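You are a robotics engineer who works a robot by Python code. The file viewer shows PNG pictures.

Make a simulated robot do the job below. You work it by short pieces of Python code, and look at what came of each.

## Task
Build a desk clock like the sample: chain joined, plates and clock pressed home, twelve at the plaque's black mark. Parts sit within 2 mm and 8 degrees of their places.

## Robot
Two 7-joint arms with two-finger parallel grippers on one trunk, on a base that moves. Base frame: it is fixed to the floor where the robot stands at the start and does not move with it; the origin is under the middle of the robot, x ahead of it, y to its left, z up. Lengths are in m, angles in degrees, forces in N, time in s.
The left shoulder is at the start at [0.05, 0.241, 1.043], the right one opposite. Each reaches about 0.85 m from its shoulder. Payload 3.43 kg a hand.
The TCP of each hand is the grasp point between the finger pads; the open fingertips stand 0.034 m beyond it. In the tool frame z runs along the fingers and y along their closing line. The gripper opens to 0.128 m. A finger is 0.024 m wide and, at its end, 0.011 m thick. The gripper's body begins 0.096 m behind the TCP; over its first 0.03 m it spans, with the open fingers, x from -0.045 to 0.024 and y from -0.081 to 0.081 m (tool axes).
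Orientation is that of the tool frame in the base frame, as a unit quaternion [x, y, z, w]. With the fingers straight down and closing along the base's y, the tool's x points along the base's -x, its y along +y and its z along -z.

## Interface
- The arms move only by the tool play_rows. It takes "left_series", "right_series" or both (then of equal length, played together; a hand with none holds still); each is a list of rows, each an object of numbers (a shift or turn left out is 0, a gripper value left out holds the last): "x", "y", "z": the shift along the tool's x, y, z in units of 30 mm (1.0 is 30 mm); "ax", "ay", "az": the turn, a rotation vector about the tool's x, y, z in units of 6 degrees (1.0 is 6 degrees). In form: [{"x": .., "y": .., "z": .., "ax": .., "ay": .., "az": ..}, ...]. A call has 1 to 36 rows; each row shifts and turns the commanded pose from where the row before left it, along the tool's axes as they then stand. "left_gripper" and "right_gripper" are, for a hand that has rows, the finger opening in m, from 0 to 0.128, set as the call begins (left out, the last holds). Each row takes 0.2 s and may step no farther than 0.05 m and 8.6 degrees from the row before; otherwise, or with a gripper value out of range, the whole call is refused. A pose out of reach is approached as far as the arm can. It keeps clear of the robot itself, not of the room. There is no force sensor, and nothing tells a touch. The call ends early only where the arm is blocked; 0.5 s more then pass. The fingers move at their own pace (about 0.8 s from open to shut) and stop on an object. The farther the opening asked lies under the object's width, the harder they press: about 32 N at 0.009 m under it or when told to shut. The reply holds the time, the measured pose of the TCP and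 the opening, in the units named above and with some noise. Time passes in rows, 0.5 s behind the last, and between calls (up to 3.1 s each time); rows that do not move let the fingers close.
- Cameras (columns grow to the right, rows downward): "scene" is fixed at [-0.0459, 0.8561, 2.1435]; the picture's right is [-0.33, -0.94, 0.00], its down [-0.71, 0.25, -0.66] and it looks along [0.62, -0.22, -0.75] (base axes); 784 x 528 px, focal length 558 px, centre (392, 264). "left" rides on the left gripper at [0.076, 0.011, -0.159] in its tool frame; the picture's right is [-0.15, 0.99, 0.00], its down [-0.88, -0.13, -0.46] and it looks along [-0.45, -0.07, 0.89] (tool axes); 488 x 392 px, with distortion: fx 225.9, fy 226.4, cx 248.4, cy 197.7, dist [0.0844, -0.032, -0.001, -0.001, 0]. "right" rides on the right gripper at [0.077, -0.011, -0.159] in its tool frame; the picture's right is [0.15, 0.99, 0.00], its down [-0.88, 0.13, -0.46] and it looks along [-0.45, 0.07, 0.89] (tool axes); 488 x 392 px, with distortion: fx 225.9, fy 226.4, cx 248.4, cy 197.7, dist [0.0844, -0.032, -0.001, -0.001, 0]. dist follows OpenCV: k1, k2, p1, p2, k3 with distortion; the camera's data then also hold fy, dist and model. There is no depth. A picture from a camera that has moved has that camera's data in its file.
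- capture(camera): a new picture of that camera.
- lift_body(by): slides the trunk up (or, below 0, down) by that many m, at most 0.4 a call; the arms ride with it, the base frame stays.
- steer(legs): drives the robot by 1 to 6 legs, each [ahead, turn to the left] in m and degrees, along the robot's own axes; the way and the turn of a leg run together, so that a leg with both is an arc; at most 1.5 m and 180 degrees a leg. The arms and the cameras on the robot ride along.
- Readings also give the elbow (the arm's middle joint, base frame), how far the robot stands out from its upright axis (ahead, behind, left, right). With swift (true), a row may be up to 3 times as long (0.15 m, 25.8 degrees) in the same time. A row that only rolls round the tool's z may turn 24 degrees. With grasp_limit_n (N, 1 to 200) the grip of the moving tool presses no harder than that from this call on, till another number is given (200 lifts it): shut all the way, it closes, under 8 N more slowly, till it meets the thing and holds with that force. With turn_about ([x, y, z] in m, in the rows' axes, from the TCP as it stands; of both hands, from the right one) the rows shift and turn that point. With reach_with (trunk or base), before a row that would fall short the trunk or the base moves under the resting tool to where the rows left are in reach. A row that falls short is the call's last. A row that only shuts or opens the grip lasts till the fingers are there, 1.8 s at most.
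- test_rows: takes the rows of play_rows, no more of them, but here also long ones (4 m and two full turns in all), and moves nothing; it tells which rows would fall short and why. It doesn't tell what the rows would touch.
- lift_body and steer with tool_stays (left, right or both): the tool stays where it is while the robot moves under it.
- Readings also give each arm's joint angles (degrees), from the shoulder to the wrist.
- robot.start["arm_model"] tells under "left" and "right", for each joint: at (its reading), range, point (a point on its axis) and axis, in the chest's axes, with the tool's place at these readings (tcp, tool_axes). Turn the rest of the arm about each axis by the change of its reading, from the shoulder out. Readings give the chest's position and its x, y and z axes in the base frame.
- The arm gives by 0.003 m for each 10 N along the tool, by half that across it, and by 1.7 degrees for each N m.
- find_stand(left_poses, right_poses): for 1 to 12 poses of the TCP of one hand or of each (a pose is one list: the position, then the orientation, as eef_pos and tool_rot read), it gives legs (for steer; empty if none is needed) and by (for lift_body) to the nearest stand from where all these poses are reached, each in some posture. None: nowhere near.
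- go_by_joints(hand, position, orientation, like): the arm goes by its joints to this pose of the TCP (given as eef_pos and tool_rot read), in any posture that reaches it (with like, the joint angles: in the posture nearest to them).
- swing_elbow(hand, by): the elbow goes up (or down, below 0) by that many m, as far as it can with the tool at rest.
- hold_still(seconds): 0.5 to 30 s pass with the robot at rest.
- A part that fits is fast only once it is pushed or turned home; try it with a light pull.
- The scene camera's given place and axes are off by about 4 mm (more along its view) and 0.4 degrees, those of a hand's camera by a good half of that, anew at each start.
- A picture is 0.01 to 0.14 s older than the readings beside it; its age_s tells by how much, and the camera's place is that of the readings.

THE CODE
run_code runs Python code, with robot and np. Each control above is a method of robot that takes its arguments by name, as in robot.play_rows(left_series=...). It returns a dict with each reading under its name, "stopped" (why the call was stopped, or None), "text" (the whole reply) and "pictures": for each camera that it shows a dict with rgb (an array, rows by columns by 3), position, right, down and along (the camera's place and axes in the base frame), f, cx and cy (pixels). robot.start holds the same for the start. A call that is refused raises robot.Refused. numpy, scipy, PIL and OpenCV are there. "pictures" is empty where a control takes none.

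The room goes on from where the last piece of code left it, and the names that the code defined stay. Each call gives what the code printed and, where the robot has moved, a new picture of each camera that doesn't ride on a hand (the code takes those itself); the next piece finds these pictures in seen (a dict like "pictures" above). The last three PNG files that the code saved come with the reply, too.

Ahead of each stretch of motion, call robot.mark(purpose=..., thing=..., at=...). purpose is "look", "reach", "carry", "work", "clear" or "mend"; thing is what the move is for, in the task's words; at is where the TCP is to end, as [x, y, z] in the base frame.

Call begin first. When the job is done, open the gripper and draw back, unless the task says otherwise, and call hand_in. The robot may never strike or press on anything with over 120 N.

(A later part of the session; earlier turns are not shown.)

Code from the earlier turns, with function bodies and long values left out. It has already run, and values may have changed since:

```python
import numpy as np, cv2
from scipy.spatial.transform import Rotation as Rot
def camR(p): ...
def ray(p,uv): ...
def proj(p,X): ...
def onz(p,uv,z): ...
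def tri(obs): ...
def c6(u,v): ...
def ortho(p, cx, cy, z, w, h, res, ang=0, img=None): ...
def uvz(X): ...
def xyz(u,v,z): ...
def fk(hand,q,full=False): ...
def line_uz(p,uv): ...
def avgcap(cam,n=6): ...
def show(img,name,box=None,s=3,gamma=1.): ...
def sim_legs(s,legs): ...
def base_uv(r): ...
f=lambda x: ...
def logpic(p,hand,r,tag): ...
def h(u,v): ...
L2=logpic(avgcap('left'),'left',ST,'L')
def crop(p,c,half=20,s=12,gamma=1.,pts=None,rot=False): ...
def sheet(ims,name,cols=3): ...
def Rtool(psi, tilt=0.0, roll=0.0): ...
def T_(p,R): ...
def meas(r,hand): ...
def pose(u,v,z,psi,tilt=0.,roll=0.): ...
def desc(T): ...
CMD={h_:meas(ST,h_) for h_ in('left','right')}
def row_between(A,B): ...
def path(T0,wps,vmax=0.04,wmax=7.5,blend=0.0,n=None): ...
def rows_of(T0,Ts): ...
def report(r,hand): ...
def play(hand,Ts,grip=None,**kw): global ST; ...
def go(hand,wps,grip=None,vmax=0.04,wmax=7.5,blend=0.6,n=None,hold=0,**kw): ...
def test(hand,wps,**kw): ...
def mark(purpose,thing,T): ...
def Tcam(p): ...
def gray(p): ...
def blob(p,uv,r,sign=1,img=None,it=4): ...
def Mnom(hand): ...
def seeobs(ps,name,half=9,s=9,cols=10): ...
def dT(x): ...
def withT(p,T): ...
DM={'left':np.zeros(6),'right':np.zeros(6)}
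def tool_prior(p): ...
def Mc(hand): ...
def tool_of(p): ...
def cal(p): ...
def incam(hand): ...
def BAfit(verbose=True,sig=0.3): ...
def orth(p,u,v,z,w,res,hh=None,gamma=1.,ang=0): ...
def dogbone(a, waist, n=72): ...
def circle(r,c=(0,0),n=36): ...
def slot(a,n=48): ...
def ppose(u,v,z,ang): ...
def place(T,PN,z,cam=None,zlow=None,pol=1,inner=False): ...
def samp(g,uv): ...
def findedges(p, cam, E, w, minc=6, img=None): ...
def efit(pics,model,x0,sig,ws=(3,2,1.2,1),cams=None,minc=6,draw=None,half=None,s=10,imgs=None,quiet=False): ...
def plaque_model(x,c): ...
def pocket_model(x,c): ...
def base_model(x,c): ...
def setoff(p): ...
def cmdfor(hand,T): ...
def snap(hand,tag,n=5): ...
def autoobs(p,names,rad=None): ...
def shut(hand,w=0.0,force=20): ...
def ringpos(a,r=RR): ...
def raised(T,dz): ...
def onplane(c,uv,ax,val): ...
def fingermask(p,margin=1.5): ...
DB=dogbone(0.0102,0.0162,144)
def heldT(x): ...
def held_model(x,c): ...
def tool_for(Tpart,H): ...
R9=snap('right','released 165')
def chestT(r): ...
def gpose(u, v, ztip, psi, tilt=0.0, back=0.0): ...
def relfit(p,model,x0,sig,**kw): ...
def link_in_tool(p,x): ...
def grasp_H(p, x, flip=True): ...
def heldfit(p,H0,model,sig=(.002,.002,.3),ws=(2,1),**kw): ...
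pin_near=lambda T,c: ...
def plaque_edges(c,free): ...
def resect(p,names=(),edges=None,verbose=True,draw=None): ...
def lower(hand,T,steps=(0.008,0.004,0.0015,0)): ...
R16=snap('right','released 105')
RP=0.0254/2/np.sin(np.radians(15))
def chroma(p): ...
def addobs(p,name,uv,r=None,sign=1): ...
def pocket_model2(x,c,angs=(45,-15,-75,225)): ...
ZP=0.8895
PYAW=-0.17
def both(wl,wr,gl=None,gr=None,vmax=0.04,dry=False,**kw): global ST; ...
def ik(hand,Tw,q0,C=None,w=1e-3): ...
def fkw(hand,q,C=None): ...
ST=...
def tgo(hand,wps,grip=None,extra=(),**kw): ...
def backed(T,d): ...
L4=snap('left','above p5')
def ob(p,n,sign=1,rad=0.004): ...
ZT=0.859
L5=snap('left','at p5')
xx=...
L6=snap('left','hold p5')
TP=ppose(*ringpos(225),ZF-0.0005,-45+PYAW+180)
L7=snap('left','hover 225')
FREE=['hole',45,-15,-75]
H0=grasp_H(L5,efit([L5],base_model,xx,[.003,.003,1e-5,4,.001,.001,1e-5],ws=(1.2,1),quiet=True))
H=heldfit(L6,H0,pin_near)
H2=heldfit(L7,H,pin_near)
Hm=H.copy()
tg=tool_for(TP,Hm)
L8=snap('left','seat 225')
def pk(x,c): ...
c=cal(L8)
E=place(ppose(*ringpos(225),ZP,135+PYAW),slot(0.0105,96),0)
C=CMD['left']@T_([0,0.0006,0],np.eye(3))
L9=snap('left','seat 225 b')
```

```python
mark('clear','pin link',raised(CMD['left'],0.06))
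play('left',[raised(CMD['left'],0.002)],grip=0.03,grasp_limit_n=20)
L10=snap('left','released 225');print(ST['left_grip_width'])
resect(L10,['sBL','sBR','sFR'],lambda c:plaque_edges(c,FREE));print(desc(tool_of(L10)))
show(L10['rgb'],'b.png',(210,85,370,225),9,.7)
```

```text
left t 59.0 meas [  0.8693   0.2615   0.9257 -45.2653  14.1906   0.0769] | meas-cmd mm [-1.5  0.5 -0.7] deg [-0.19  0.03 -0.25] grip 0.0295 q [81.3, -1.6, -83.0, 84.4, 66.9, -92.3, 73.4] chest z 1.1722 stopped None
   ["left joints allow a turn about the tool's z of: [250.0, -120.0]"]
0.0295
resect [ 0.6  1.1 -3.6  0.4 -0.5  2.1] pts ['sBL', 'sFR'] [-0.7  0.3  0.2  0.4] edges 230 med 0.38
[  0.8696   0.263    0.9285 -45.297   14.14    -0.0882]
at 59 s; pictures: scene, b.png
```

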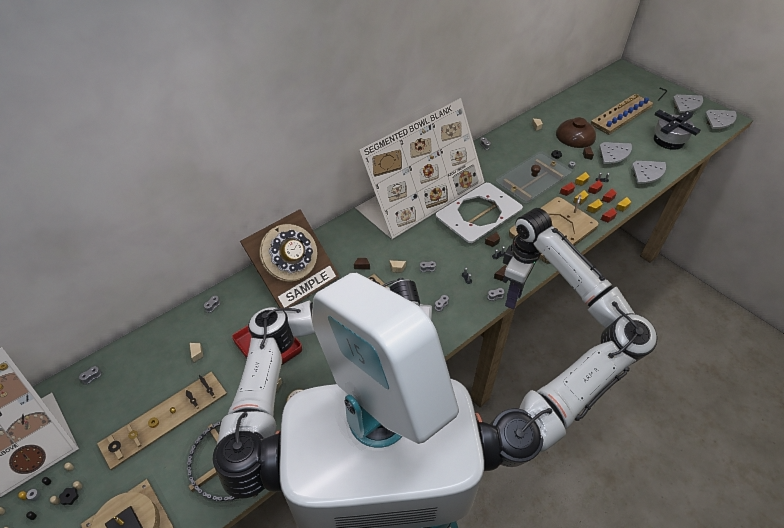

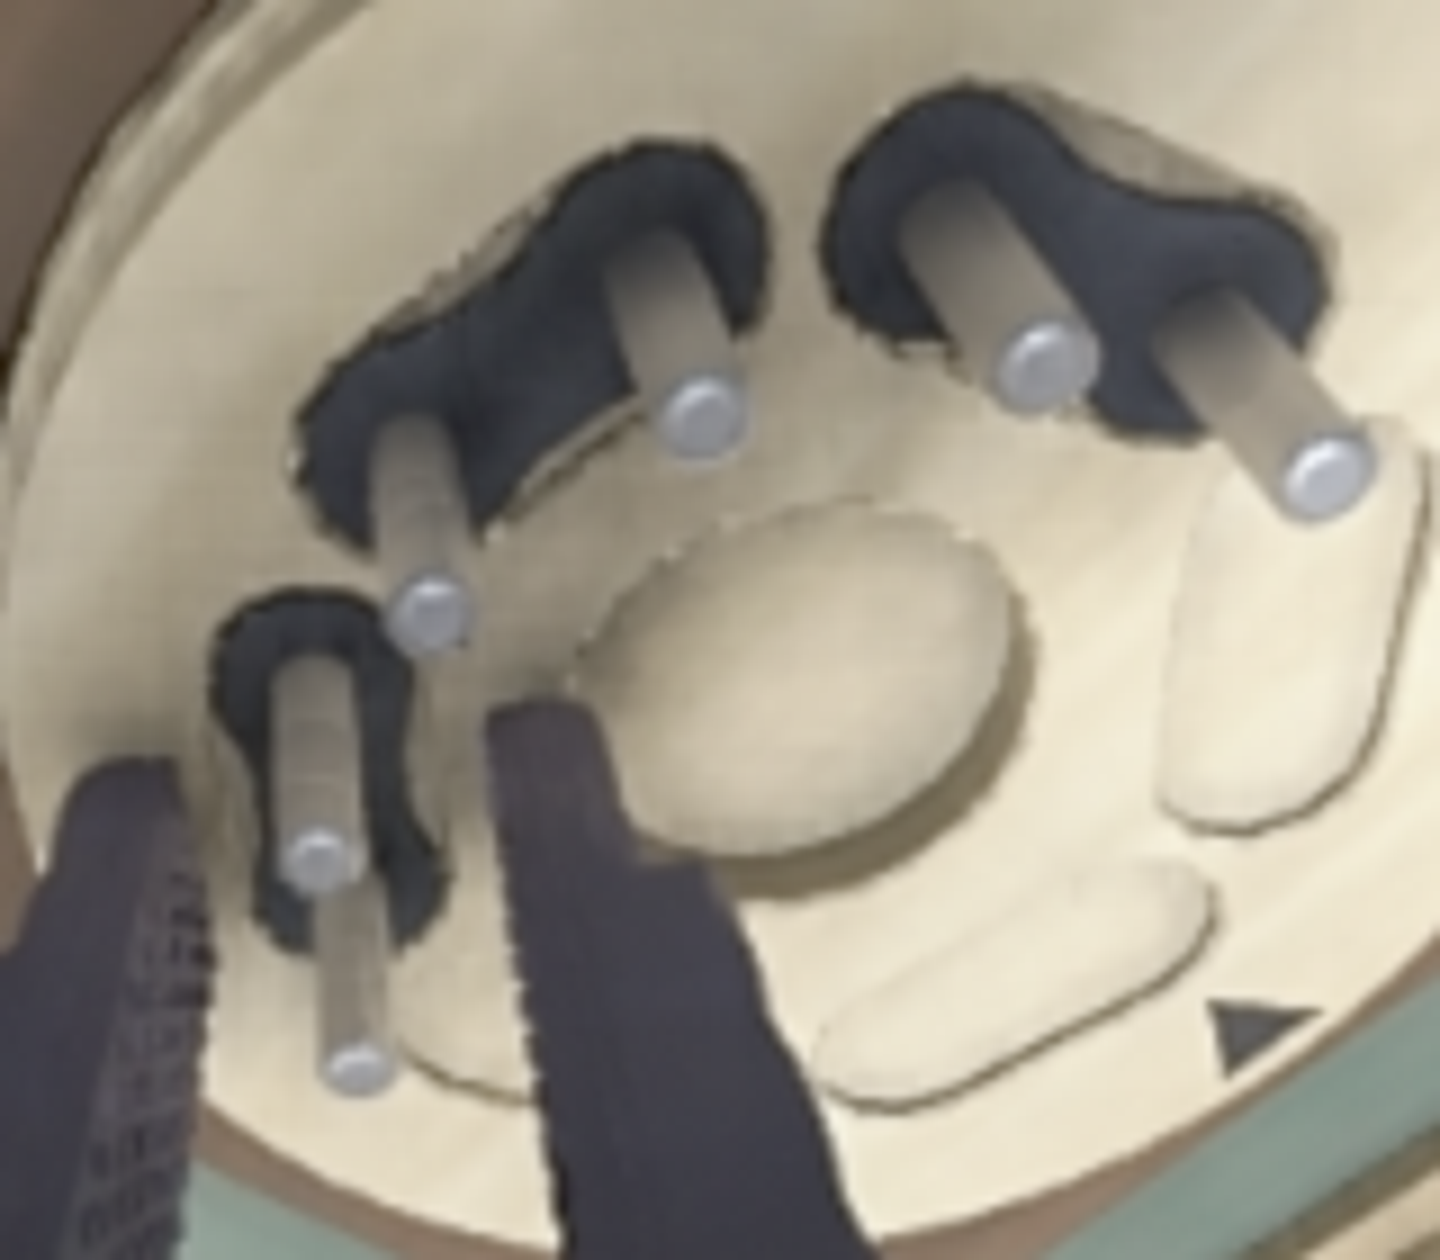

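```python
def pin_on_ring(p,uv,a):
    c=cal(p);v=uvz(ray(c,uv)[0]);o=uvz(c['position']);q=ringpos(a,RP);t=((q-o[:2])@v[:2])/(v[:2]@v[:2]);X=o+t*v
    return X[2],np.round((X[:2]-q)*1000,2)
for a,uv in {90:(1328,470),120:(1047,361),150:(704,412),180:(432,611),210:(321,861),240:(357,1068)}.items():
    print(a,pin_on_ring(L10,np.array(uv)/9+[210,85]-.5,a))
# pin sides: two straight edges for each pin, and the top rim
def pin_edges(T,c,r=0.00395,z0=0.006,z1=0.028,n=8,pol=0):
    o=T[:3,3];ax=T[:3,2];d=c['position']-o;d-=ax*(d@ax);d/=np.linalg.norm(d);s=np.cross(ax,d);out=[]
    for sg in(-1,1):
        for z in np.linspace(z0,z1,n): out.append(np.r_[o+ax*z+sg*s*r,ax,sg*s,pol])
    return np.array(out)
def top_model(x,c): return place(ppose(x[0],x[1],x[2],0),circle(x[3],n=24),0,pol=0)
ims=[]
for a in (90,120,150,180,210,240):
    X=xyz(*ringpos(a,RP),0.9185)
    for p in (L7,L10,R16,R9):
        ims.append(crop(p,proj(cal(p),X)[0],10,10,.8,proj(cal(p),np.vstack([X,place(T_(X,np.eye(3)),circle(.003,n=12),0)[:,:3]]))))
sheet(ims,'a.png',8)
```

```text
90 (np.float64(0.9175000296316154), array([0.  , 0.04]))
120 (np.float64(0.9175813379153273), array([0.  , 0.01]))
150 (np.float64(0.9168883209265064), array([0.18, 0.33]))
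180 (np.float64(0.9175707929525023), array([0.06, 0.06]))
210 (np.float64(0.9189698684786177), array([0.17, 0.13]))
240 (np.float64(0.918423026070193), array([-0.21, -0.17]))
at 59 s; pictures: a.png
```

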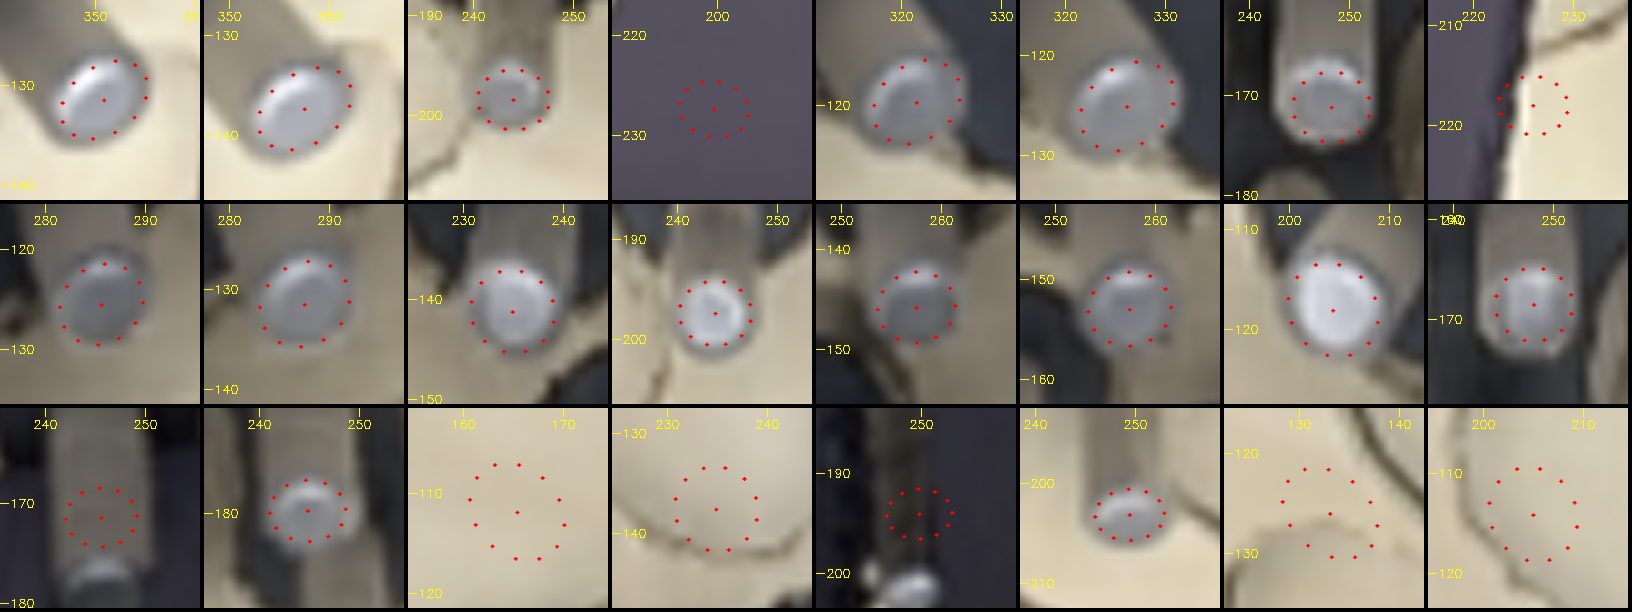

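```python
ZF=0.8876;ZPIN=0.918
def bg(p): a=np.array(p['rgb'],np.float32);return (a[...,2]-a[...,1])/(a[...,2]+a[...,1]+20)*600
def inner_out(T,c,Ht=0.022,a=0.0114,w=0.0185,part='both'):
    D=dogbone(a,w,108);top=place(T,D,Ht-0.0005,pol=-1);bot=place(T,D,0.0003,pol=-1)
    return top,bot
def vis_split(T,c):
    D=dogbone(0.0114,0.0185,108);E=place(T,D,0.01);d=c['position']-E[:,:3];d-=np.outer(d@T[:3,2],T[:3,2]);d/=np.linalg.norm(d,axis=1,keepdims=True)
    return (d*E[:,6:9]).sum(1)
def inner_model_f(T0,cams):
    fs={id(c):vis_split(T0,c) for c in cams}
    def m(T,c,**kw):
        top,bot=inner_out(T,c,**kw);f=fs[id(c)];return np.vstack([top[f<-0.05],bot[f>0.35]])
    return m
def fit_inner(pics,x0,free=False,**kw):
    cams=[cal(p) for p in pics];m=inner_model_f(ppose(x0[0],x0[1],ZT,x0[2]),cams)
    sg=[.003,.003,4]+([.002,.001,.001] if free else [1e-5,.0003,.0003])
    return efit(pics,lambda x,c:m(ppose(x[0],x[1],ZT,x[2]),c,Ht=x[3],a=x[4],w=x[5]),list(x0[:3])+IDIM,sg,cams=cams,imgs=[bg(p) for p in pics],minc=4,**kw)
IDIM=[0.022,0.0114,0.0185]
xi1=fit_inner([L4,L5,L2],[1.3237,0.5887,107],True,ws=(3,2,1.5),draw='a.png',half=40,s=9)
xi2=fit_inner([L4,L5,L2],[1.3218,0.938,91.6],True,ws=(3,2,1.5),draw='b.png',half=45,s=8)
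```

```text
fit [  1.3251   0.5888 107.0065   0.0205   0.0125   0.0209] sd [0.0001 0.0001 0.2552 0.0002 0.0001 0.0002] n 221 med px 0.13
fit [ 1.3226  0.939  91.9297  0.0208  0.0118  0.0202] sd [0.0001 0.0001 0.2705 0.0002 0.0001 0.0002] n 267 med px 0.35
at 59 s; pictures: a.png, b.png
```

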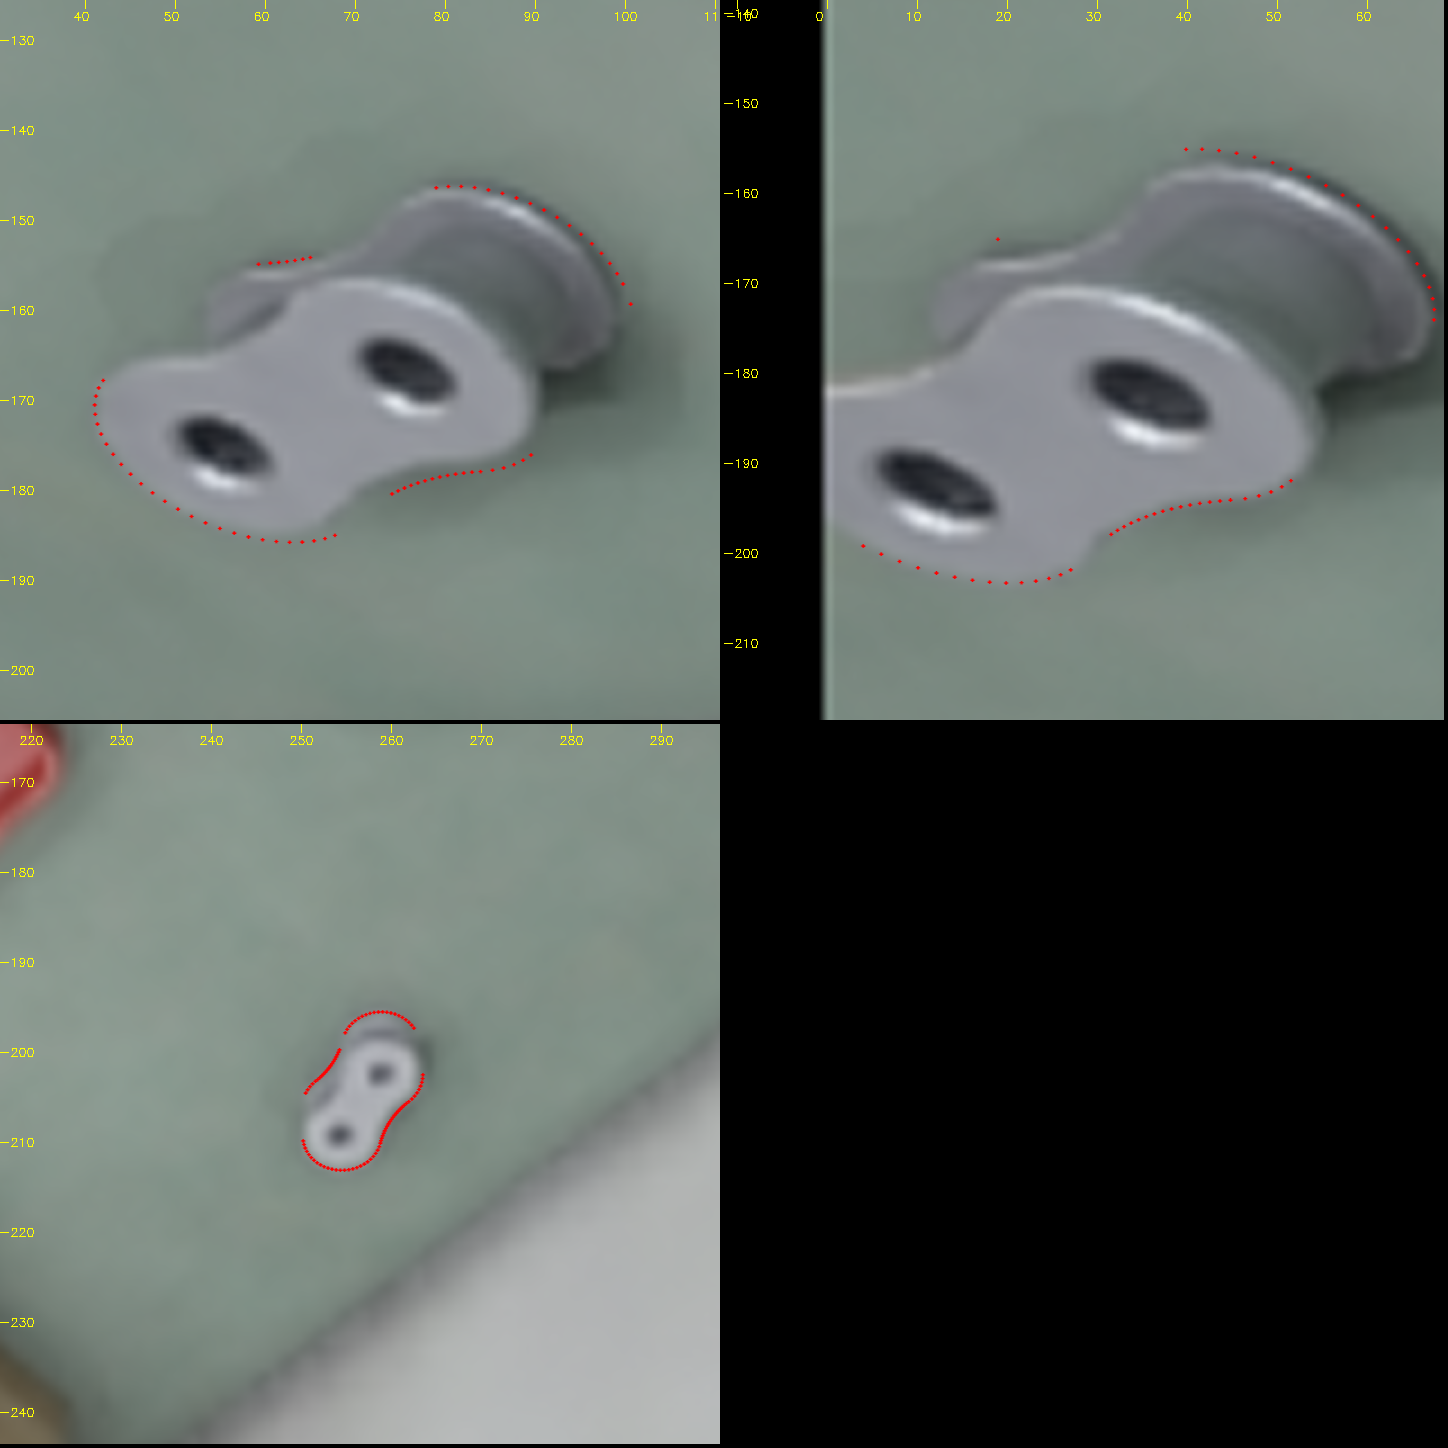

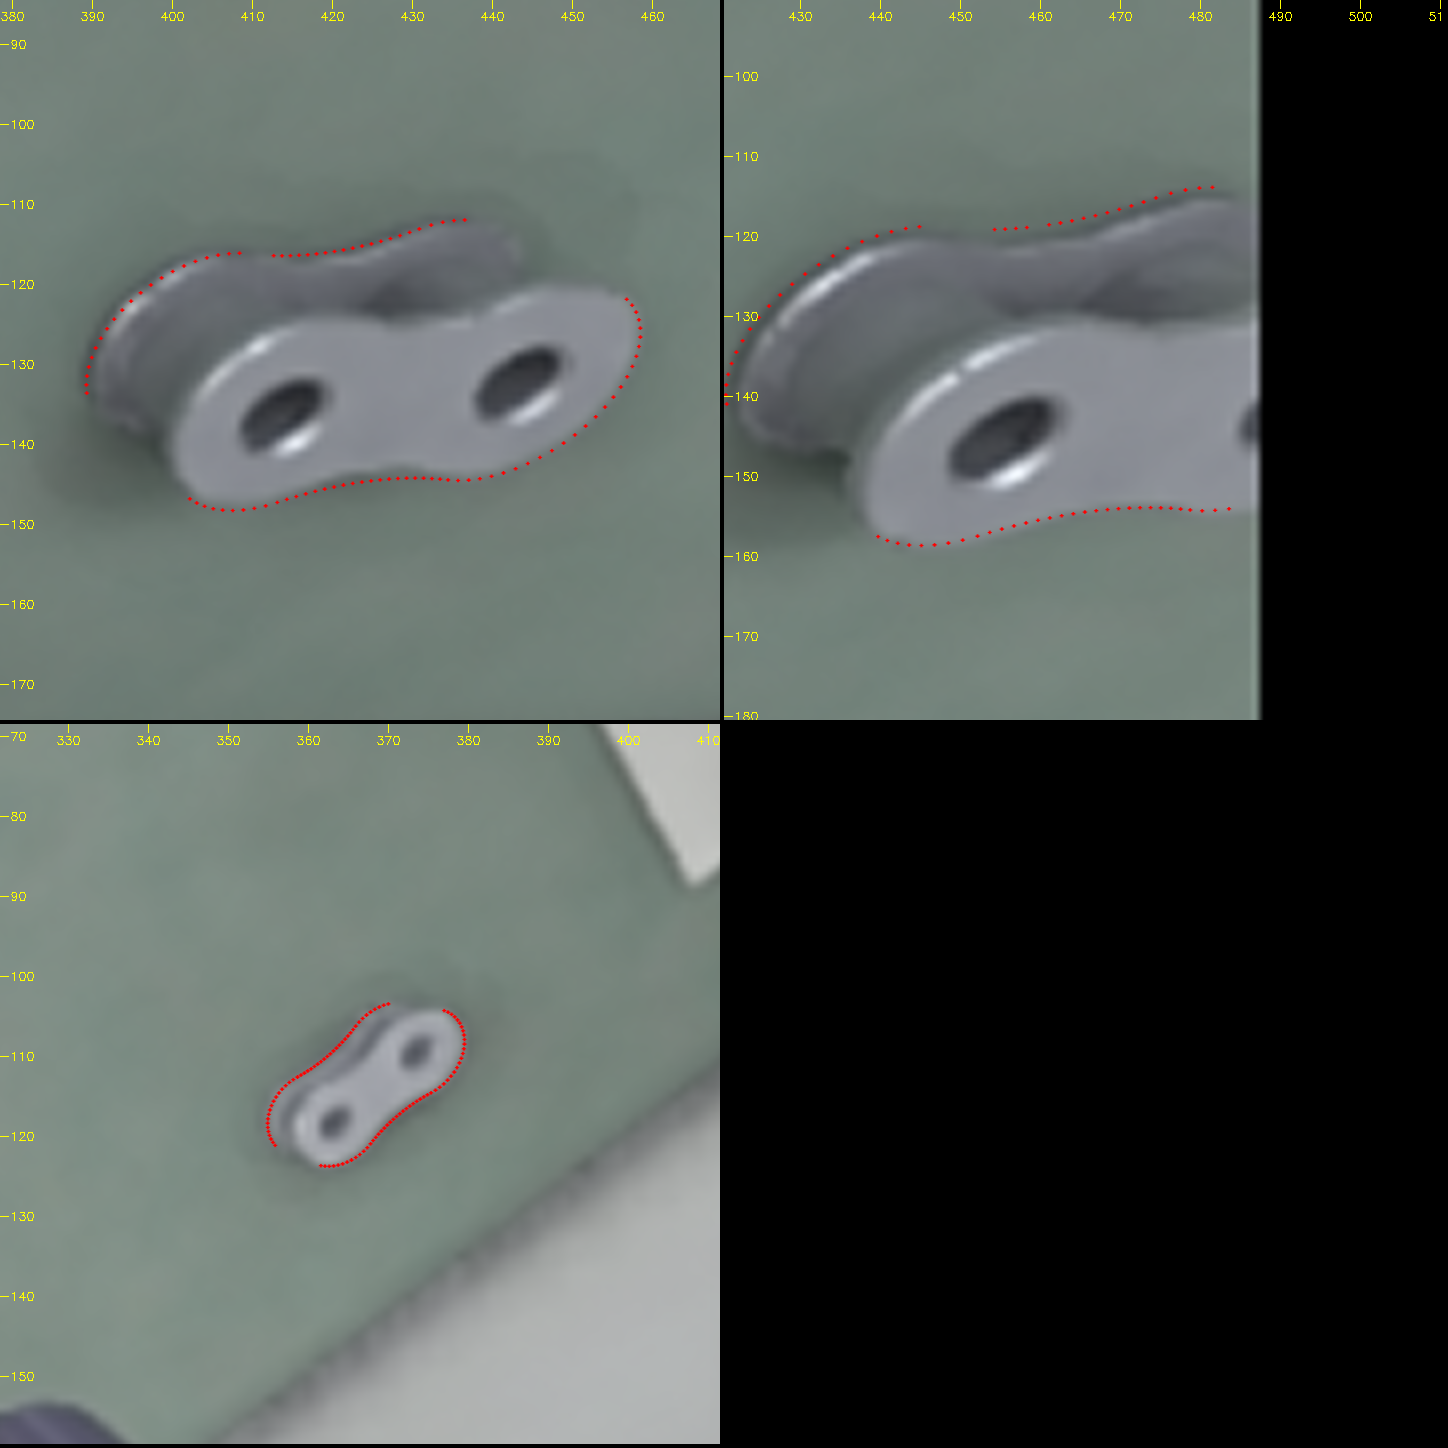

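```python
HI=0.021
def end_grip(u,v,axis,zb,tilt=14,side=0.006,back=0.0055):
    # grip across the two ends of the top plate; the link's axis lies 'side' toward the far edge of the pads
    R=Rtool(axis-90,tilt);return T_(xyz(u,v,zb+HI-0.0016)-R[:,2]*(0.034-back)+R[:,0]*side,R)
GI=end_grip(1.3245,0.5888,107,ZT)
mark('reach','inner link',GI)
via=gpose(1.13,0.58,0.985,-5,14)
tg=end_grip(*ringpos(195),105,ZF+0.003)
up=raised(CMD['left'],0.06)
test('left',[up,via,backed(GI,0.09),GI,backed(GI,0.09),via,raised(tg,0.06),tg],vmax=0.048)
play_open=tgo('left',[up,raised(gpose(0.95,0.36,0.99,-35,14),0),via,backed(GI,0.10),backed(GI,0.035)],grip=0.03)
L11=snap('left','above i1');show(L11['rgb'],'a.png',None,3)
```

```text
32 every row is in reach
20 every row is in reach
left t 63.5 meas [ 1.3044  0.5816  0.9379 16.681  13.7994 -0.1345] | meas-cmd mm [ 0.1 -1.  -0.7] deg [-0.32 -0.2  -0.13] grip 0.0295 q [86.2, 39.2, -81.8, 52.6, 71.7, -86.8, 64.7] chest z 1.1691 stopped None
   ["left joints allow a turn about the tool's z of: [230.0, -110.0]"]
at 63 s; pictures: scene, a.png
```

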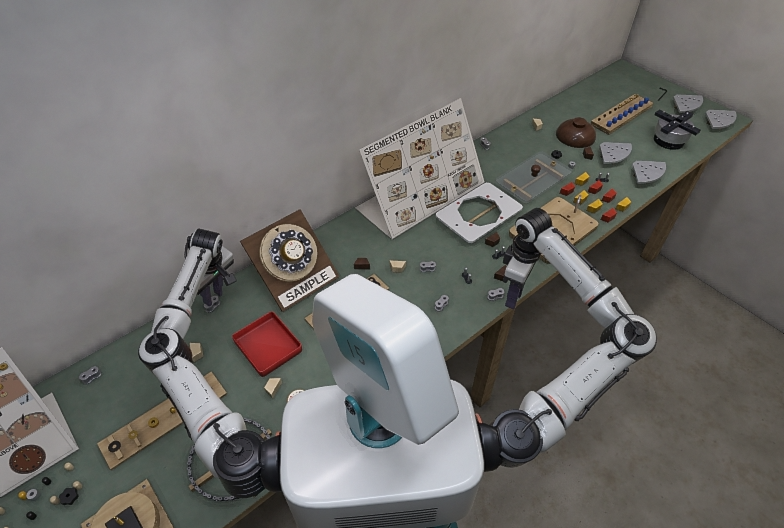

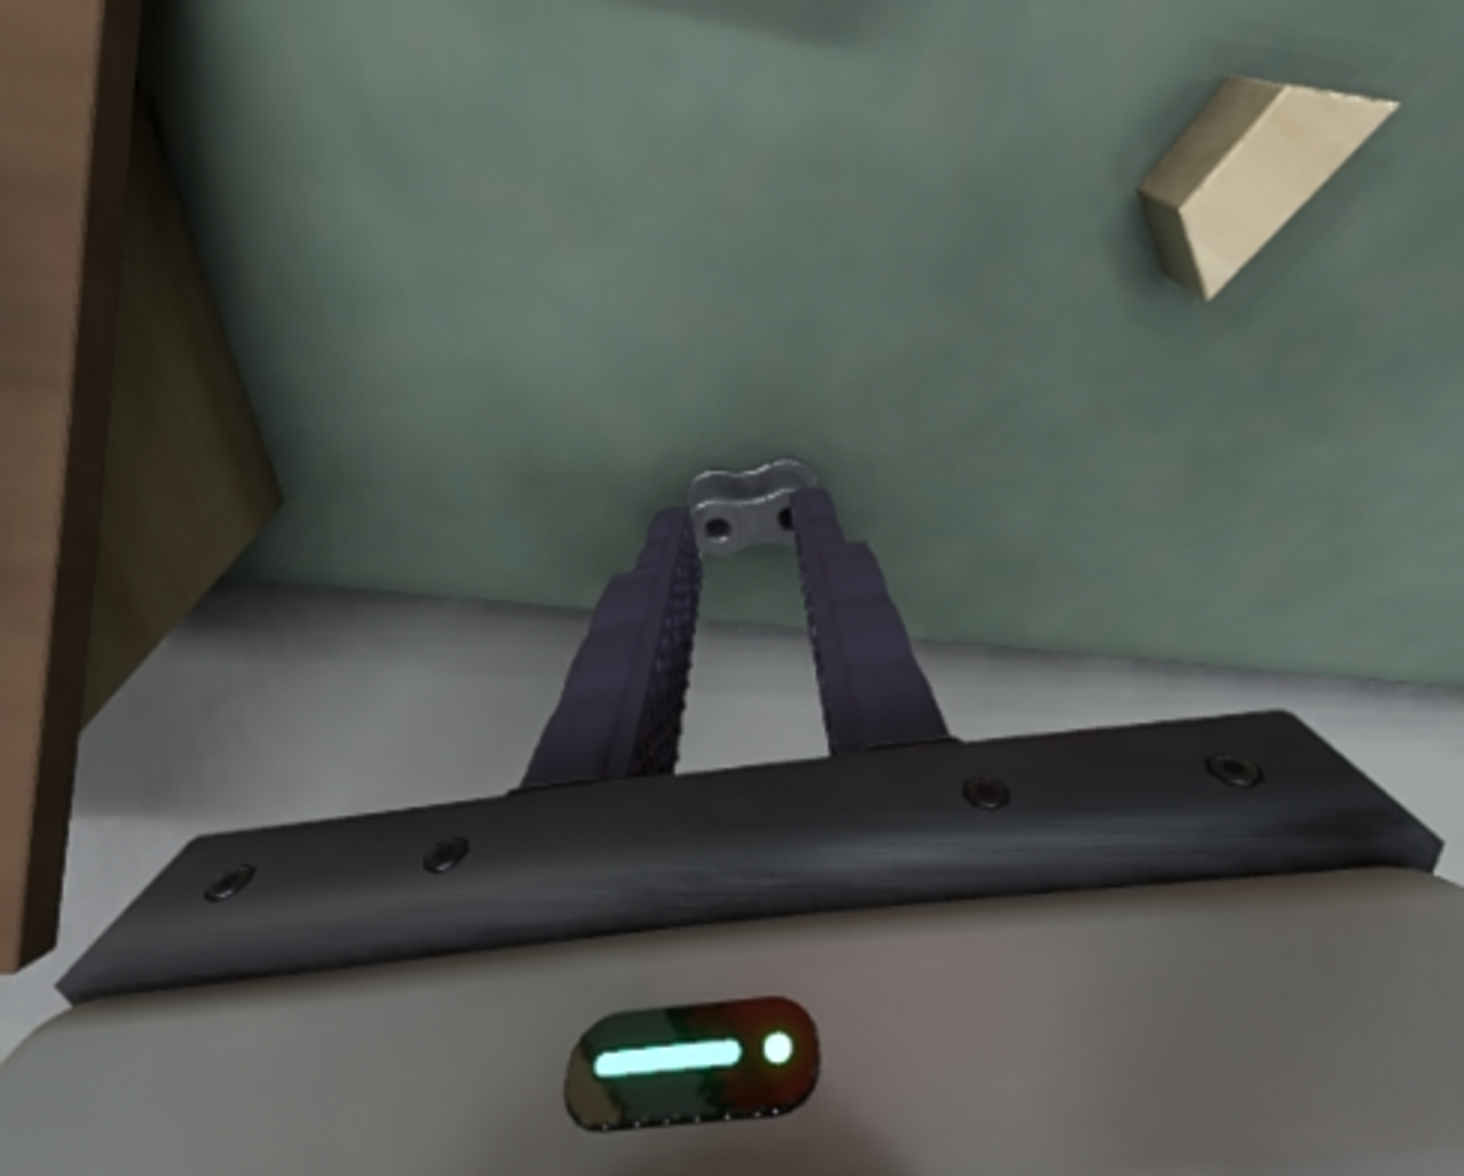

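```python
go('left',backed(GI,0.018),grip=0.064,n=3)
L12=snap('left','above i1 b');print(ST['left_grip_width'])
def chB(p): a=np.array(p['rgb'],np.float32);return (a[...,2]-a[...,1])*4
def fit_inner(pics,x0,free=False,ch=chB,**kw):
    cams=[cal(p) for p in pics];m=inner_model_f(ppose(x0[0],x0[1],ZT,x0[2]),cams)
    sg=[.003,.003,4]+([.002,.001,.001] if free else [1e-5,.0003,.0003])
    return efit(pics,lambda x,c:m(ppose(x[0],x[1],ZT,x[2]),c,Ht=x[3],a=x[4],w=x[5]),list(x0[:3])+IDIM,sg,cams=cams,imgs=[ch(p) for p in pics],minc=3,**kw)
IDIM=[0.021,0.0116,0.019]
xi=fit_inner([L12],[1.3245,0.5888,107],True,ws=(3,2,1.5),draw='a.png',half=35,s=18)
sheet([orth(L12,1.3245,0.5888,z_,0.07,0.0001,0.05,gamma=.7,ang=17) for z_ in (0.8595,0.880)],'b.png',2)
```

```text
left t 64.5 meas [ 1.3095  0.5821  0.9223 16.6676 13.8364 -0.0237] | meas-cmd mm [ 1.3 -1.7  0.2] deg [-0.33 -0.16 -0.02] grip 0.0636 q [84.5, 38.6, -81.7, 50.9, 71.2, -84.9, 64.0] chest z 1.1691 stopped None
   ["left joints allow a turn about the tool's z of: [230.0, -110.0]"]
0.0636
fit [  1.3254   0.5892 107.7371   0.0219   0.0112   0.0181] sd [0.0002 0.0001 0.2309 0.0005 0.0002 0.0004] n 100 med px 0.11
at 64 s; pictures: scene, a.png, b.png
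```

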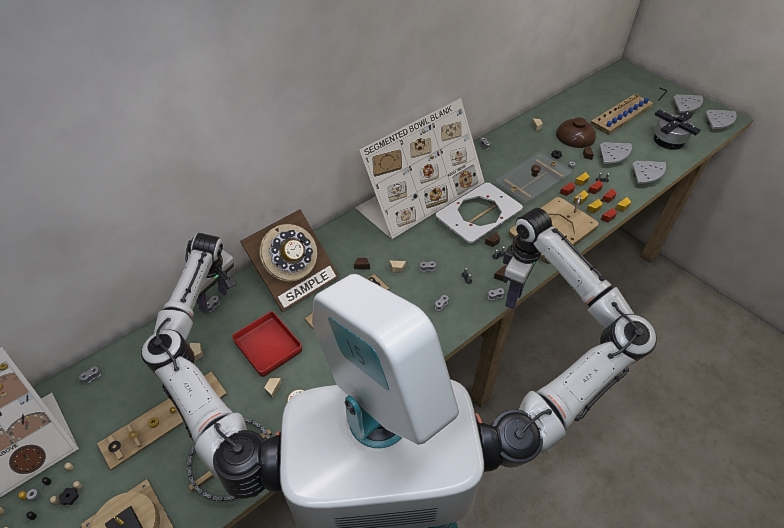

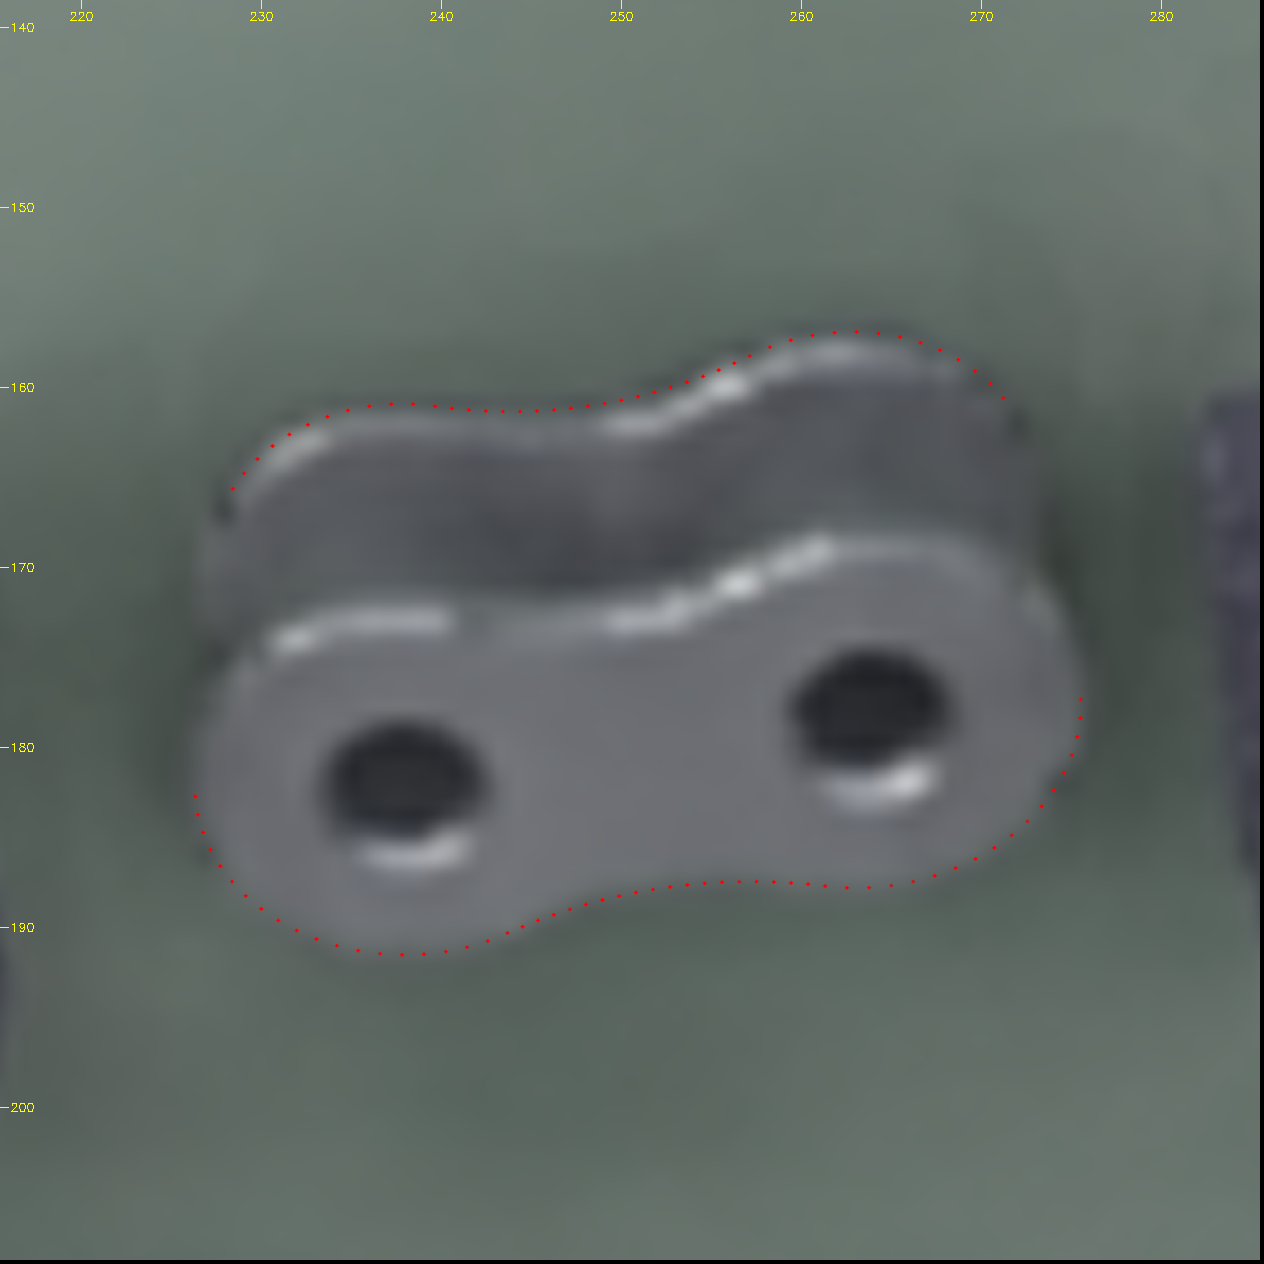

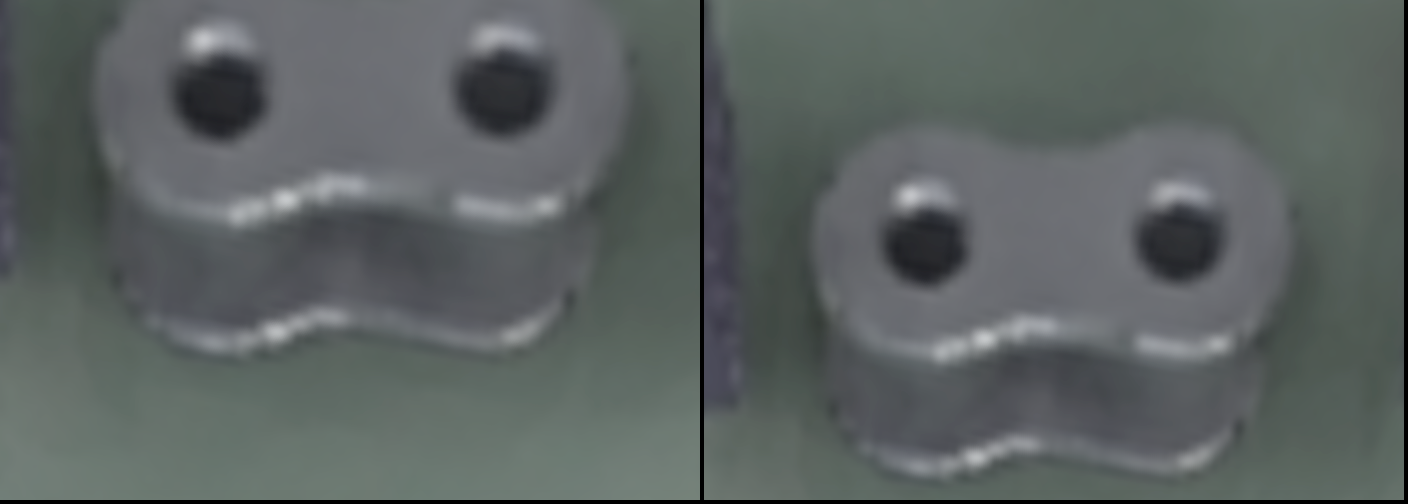

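```python
IDIM=[0.0218,0.0113,0.0182];HI=0.0218
xi=fit_inner([L12],xi,ws=(2,1.5));setoff(L12)
GI=end_grip(xi[0],xi[1],xi[2],ZT)
go('left',cmdfor('left',GI),n=3)
L13=snap('left','at i1');xi=fit_inner([L13],xi,ws=(3,2,1.5))
H0=np.linalg.inv(tool_of(L13))@ppose(xi[0],xi[1],ZT,xi[2]);print(H0,(H0@[0,0,HI-0.0016,1])[:3]*1000)
shut('left',force=15)
L14=snap('left','hold i1')
def held_inner(p,H0,tilt=False,ch=chB,**kw):
    c=incam(p['hand']);m=inner_model_f(H0,[c]);piv=T_([0,0,HI-0.0016],np.eye(3))
    f=lambda x:H0@piv@T_([x[0],x[1],0],Rot.from_euler('zx',np.radians(x[2:4])).as_matrix())@np.linalg.inv(piv)
    x=efit([p],lambda x,c_:m(f(x),c,Ht=IDIM[0],a=IDIM[1],w=IDIM[2]),[0,0,0,0],[.002,.002,3,5 if tilt else 1e-3],ws=(3,2,1.5),cams=[c],imgs=[ch(p)],minc=3,**kw);return f(x)
H=held_inner(L14,H0,True,draw='b.png',half=35,s=16)
```

```text
fit [  1.3254   0.5892 107.7439   0.0218   0.0113   0.0182] sd [0.     0.0001 0.2308 0.     0.     0.0001] n 100 med px 0.11
off [ 0.91 -1.25 -0.08] [-0.18  0.12 -0.28]
left t 65.6 meas [ 1.3116  0.587   0.9045 17.8966 13.811   0.0833] | meas-cmd mm [-0.8  0.4 -1. ] deg [-0.1  -0.36 -0.05] grip 0.0636 q [82.9, 37.9, -81.5, 49.0, 70.7, -83.2, 64.2] chest z 1.1691 stopped None
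   ["left joints allow a turn about the tool's z of: [230.0, -110.0]"]
fit [  1.3251   0.5903 107.7258   0.0218   0.0113   0.0181] sd [0.     0.0001 0.2106 0.     0.     0.0001] n 100 med px 0.09
[[-0.0058  0.971  -0.239  -0.0018]
 [ 1.      0.0053 -0.0026 -0.0003]
 [-0.0012 -0.239  -0.971   0.0478]
 [ 0.      0.      0.      1.    ]] [-6.6006 -0.3041 28.1851]
left t 67.0 meas [ 1.3112  0.5866  0.9044 17.8966 13.811   0.0833] | meas-cmd mm [-1.1  0.  -1.1] deg [-0.1  -0.36 -0.05] grip 0.0478 q [82.8, 38.0, -81.5, 49.1, 70.6, -83.2, 64.4] chest z 1.1691 stopped None
   ["left joints allow a turn about the tool's z of: [230.0, -110.0]"]
fit [ 0.0002 -0.0005 -0.2591  0.0314] sd [0.0001 0.0001 0.2197 0.742 ] n 89 med px 0.11
at 67 s; pictures: scene, b.png
```

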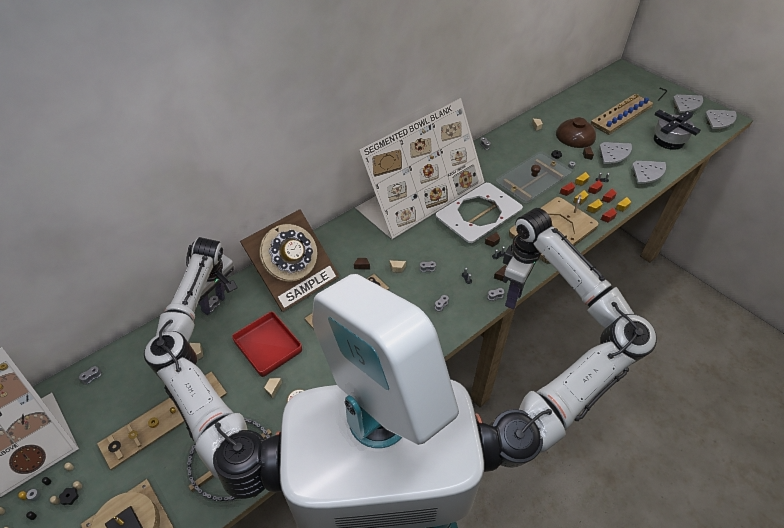

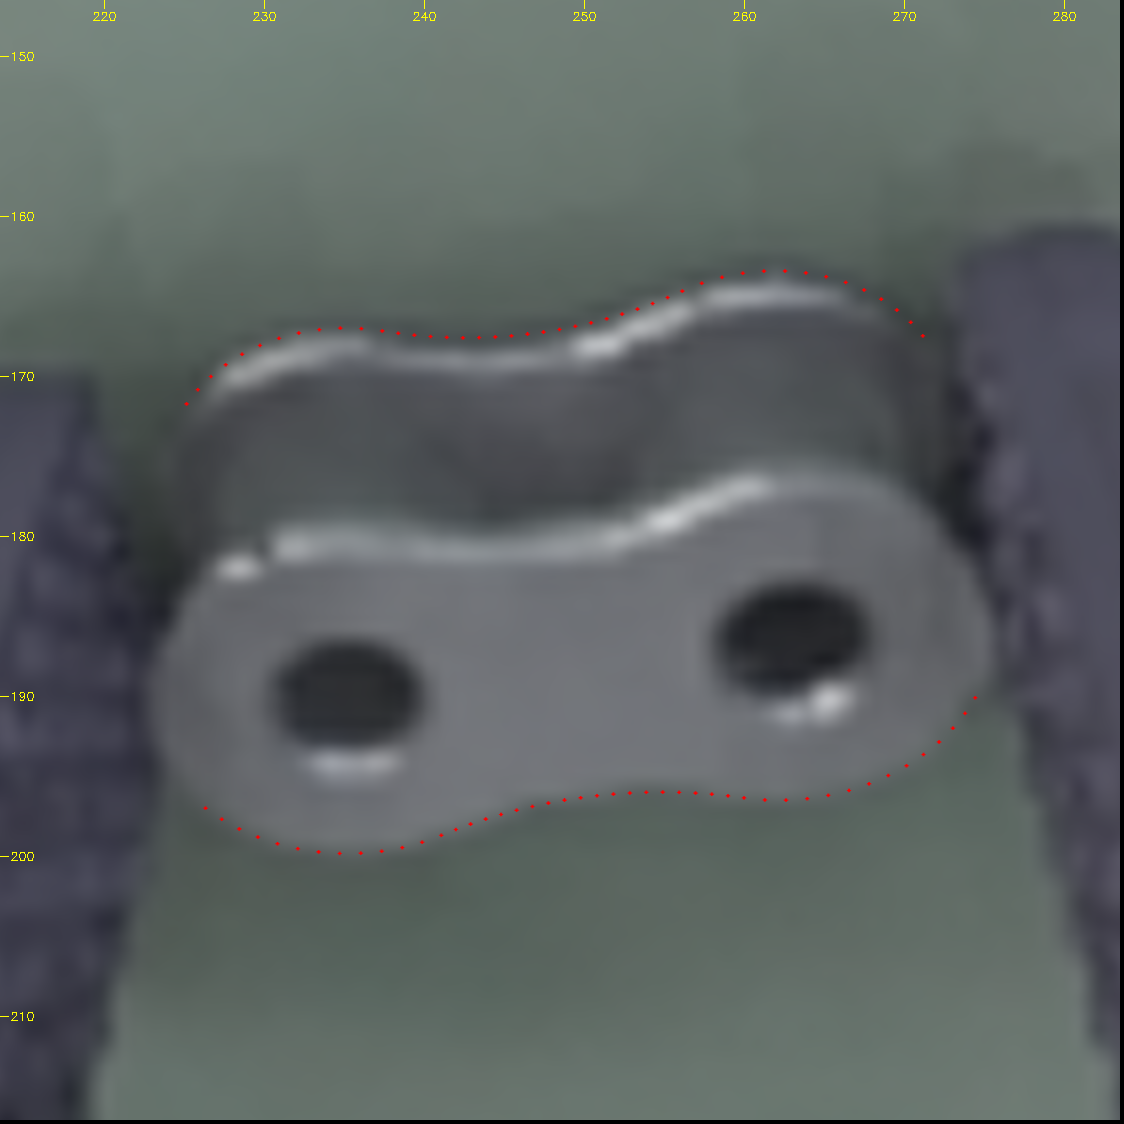

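```python
ZI=ZF+0.003
TP=ppose(*ringpos(195),ZI,105+PYAW);tg=tool_for(TP,H);print(desc(tg))
mark('carry','inner link',tg)
hov=ZPIN+0.005-ZI
tgo('left',[raised(backed(CMD['left'],0.04),0.04),gpose(1.12,0.54,0.985,16,14),raised(tg,hov+0.03),raised(tg,hov)],extra=[tg])
L15=snap('left','hover 195');show(L15['rgb'],'a.png',None,3)
H2=held_inner(L15,H,True,draw='b.png',half=45,s=14)
```

```text
[ 0.8473  0.2763  0.9366 15.4297 13.8604 -0.1508]
20 every row is in reach
left t 71.3 meas [ 0.8464  0.2767  0.973  15.2577 13.7658 -0.4367] | meas-cmd mm [-0.9  0.4  4. ] deg [-0.17 -0.09 -0.29] grip 0.0478 q [98.3, -11.4, -93.3, 73.7, 89.2, -96.9, 134.3] chest z 1.169 stopped None
   ["left joints allow a turn about the tool's z of: [300.0, -30.0]"]
fit [ 0.0001  0.001   0.0118 -7.2209] sd [0.0001 0.0001 0.2746 0.6258] n 87 med px 0.15
at 71 s; pictures: scene, a.png, b.png
```

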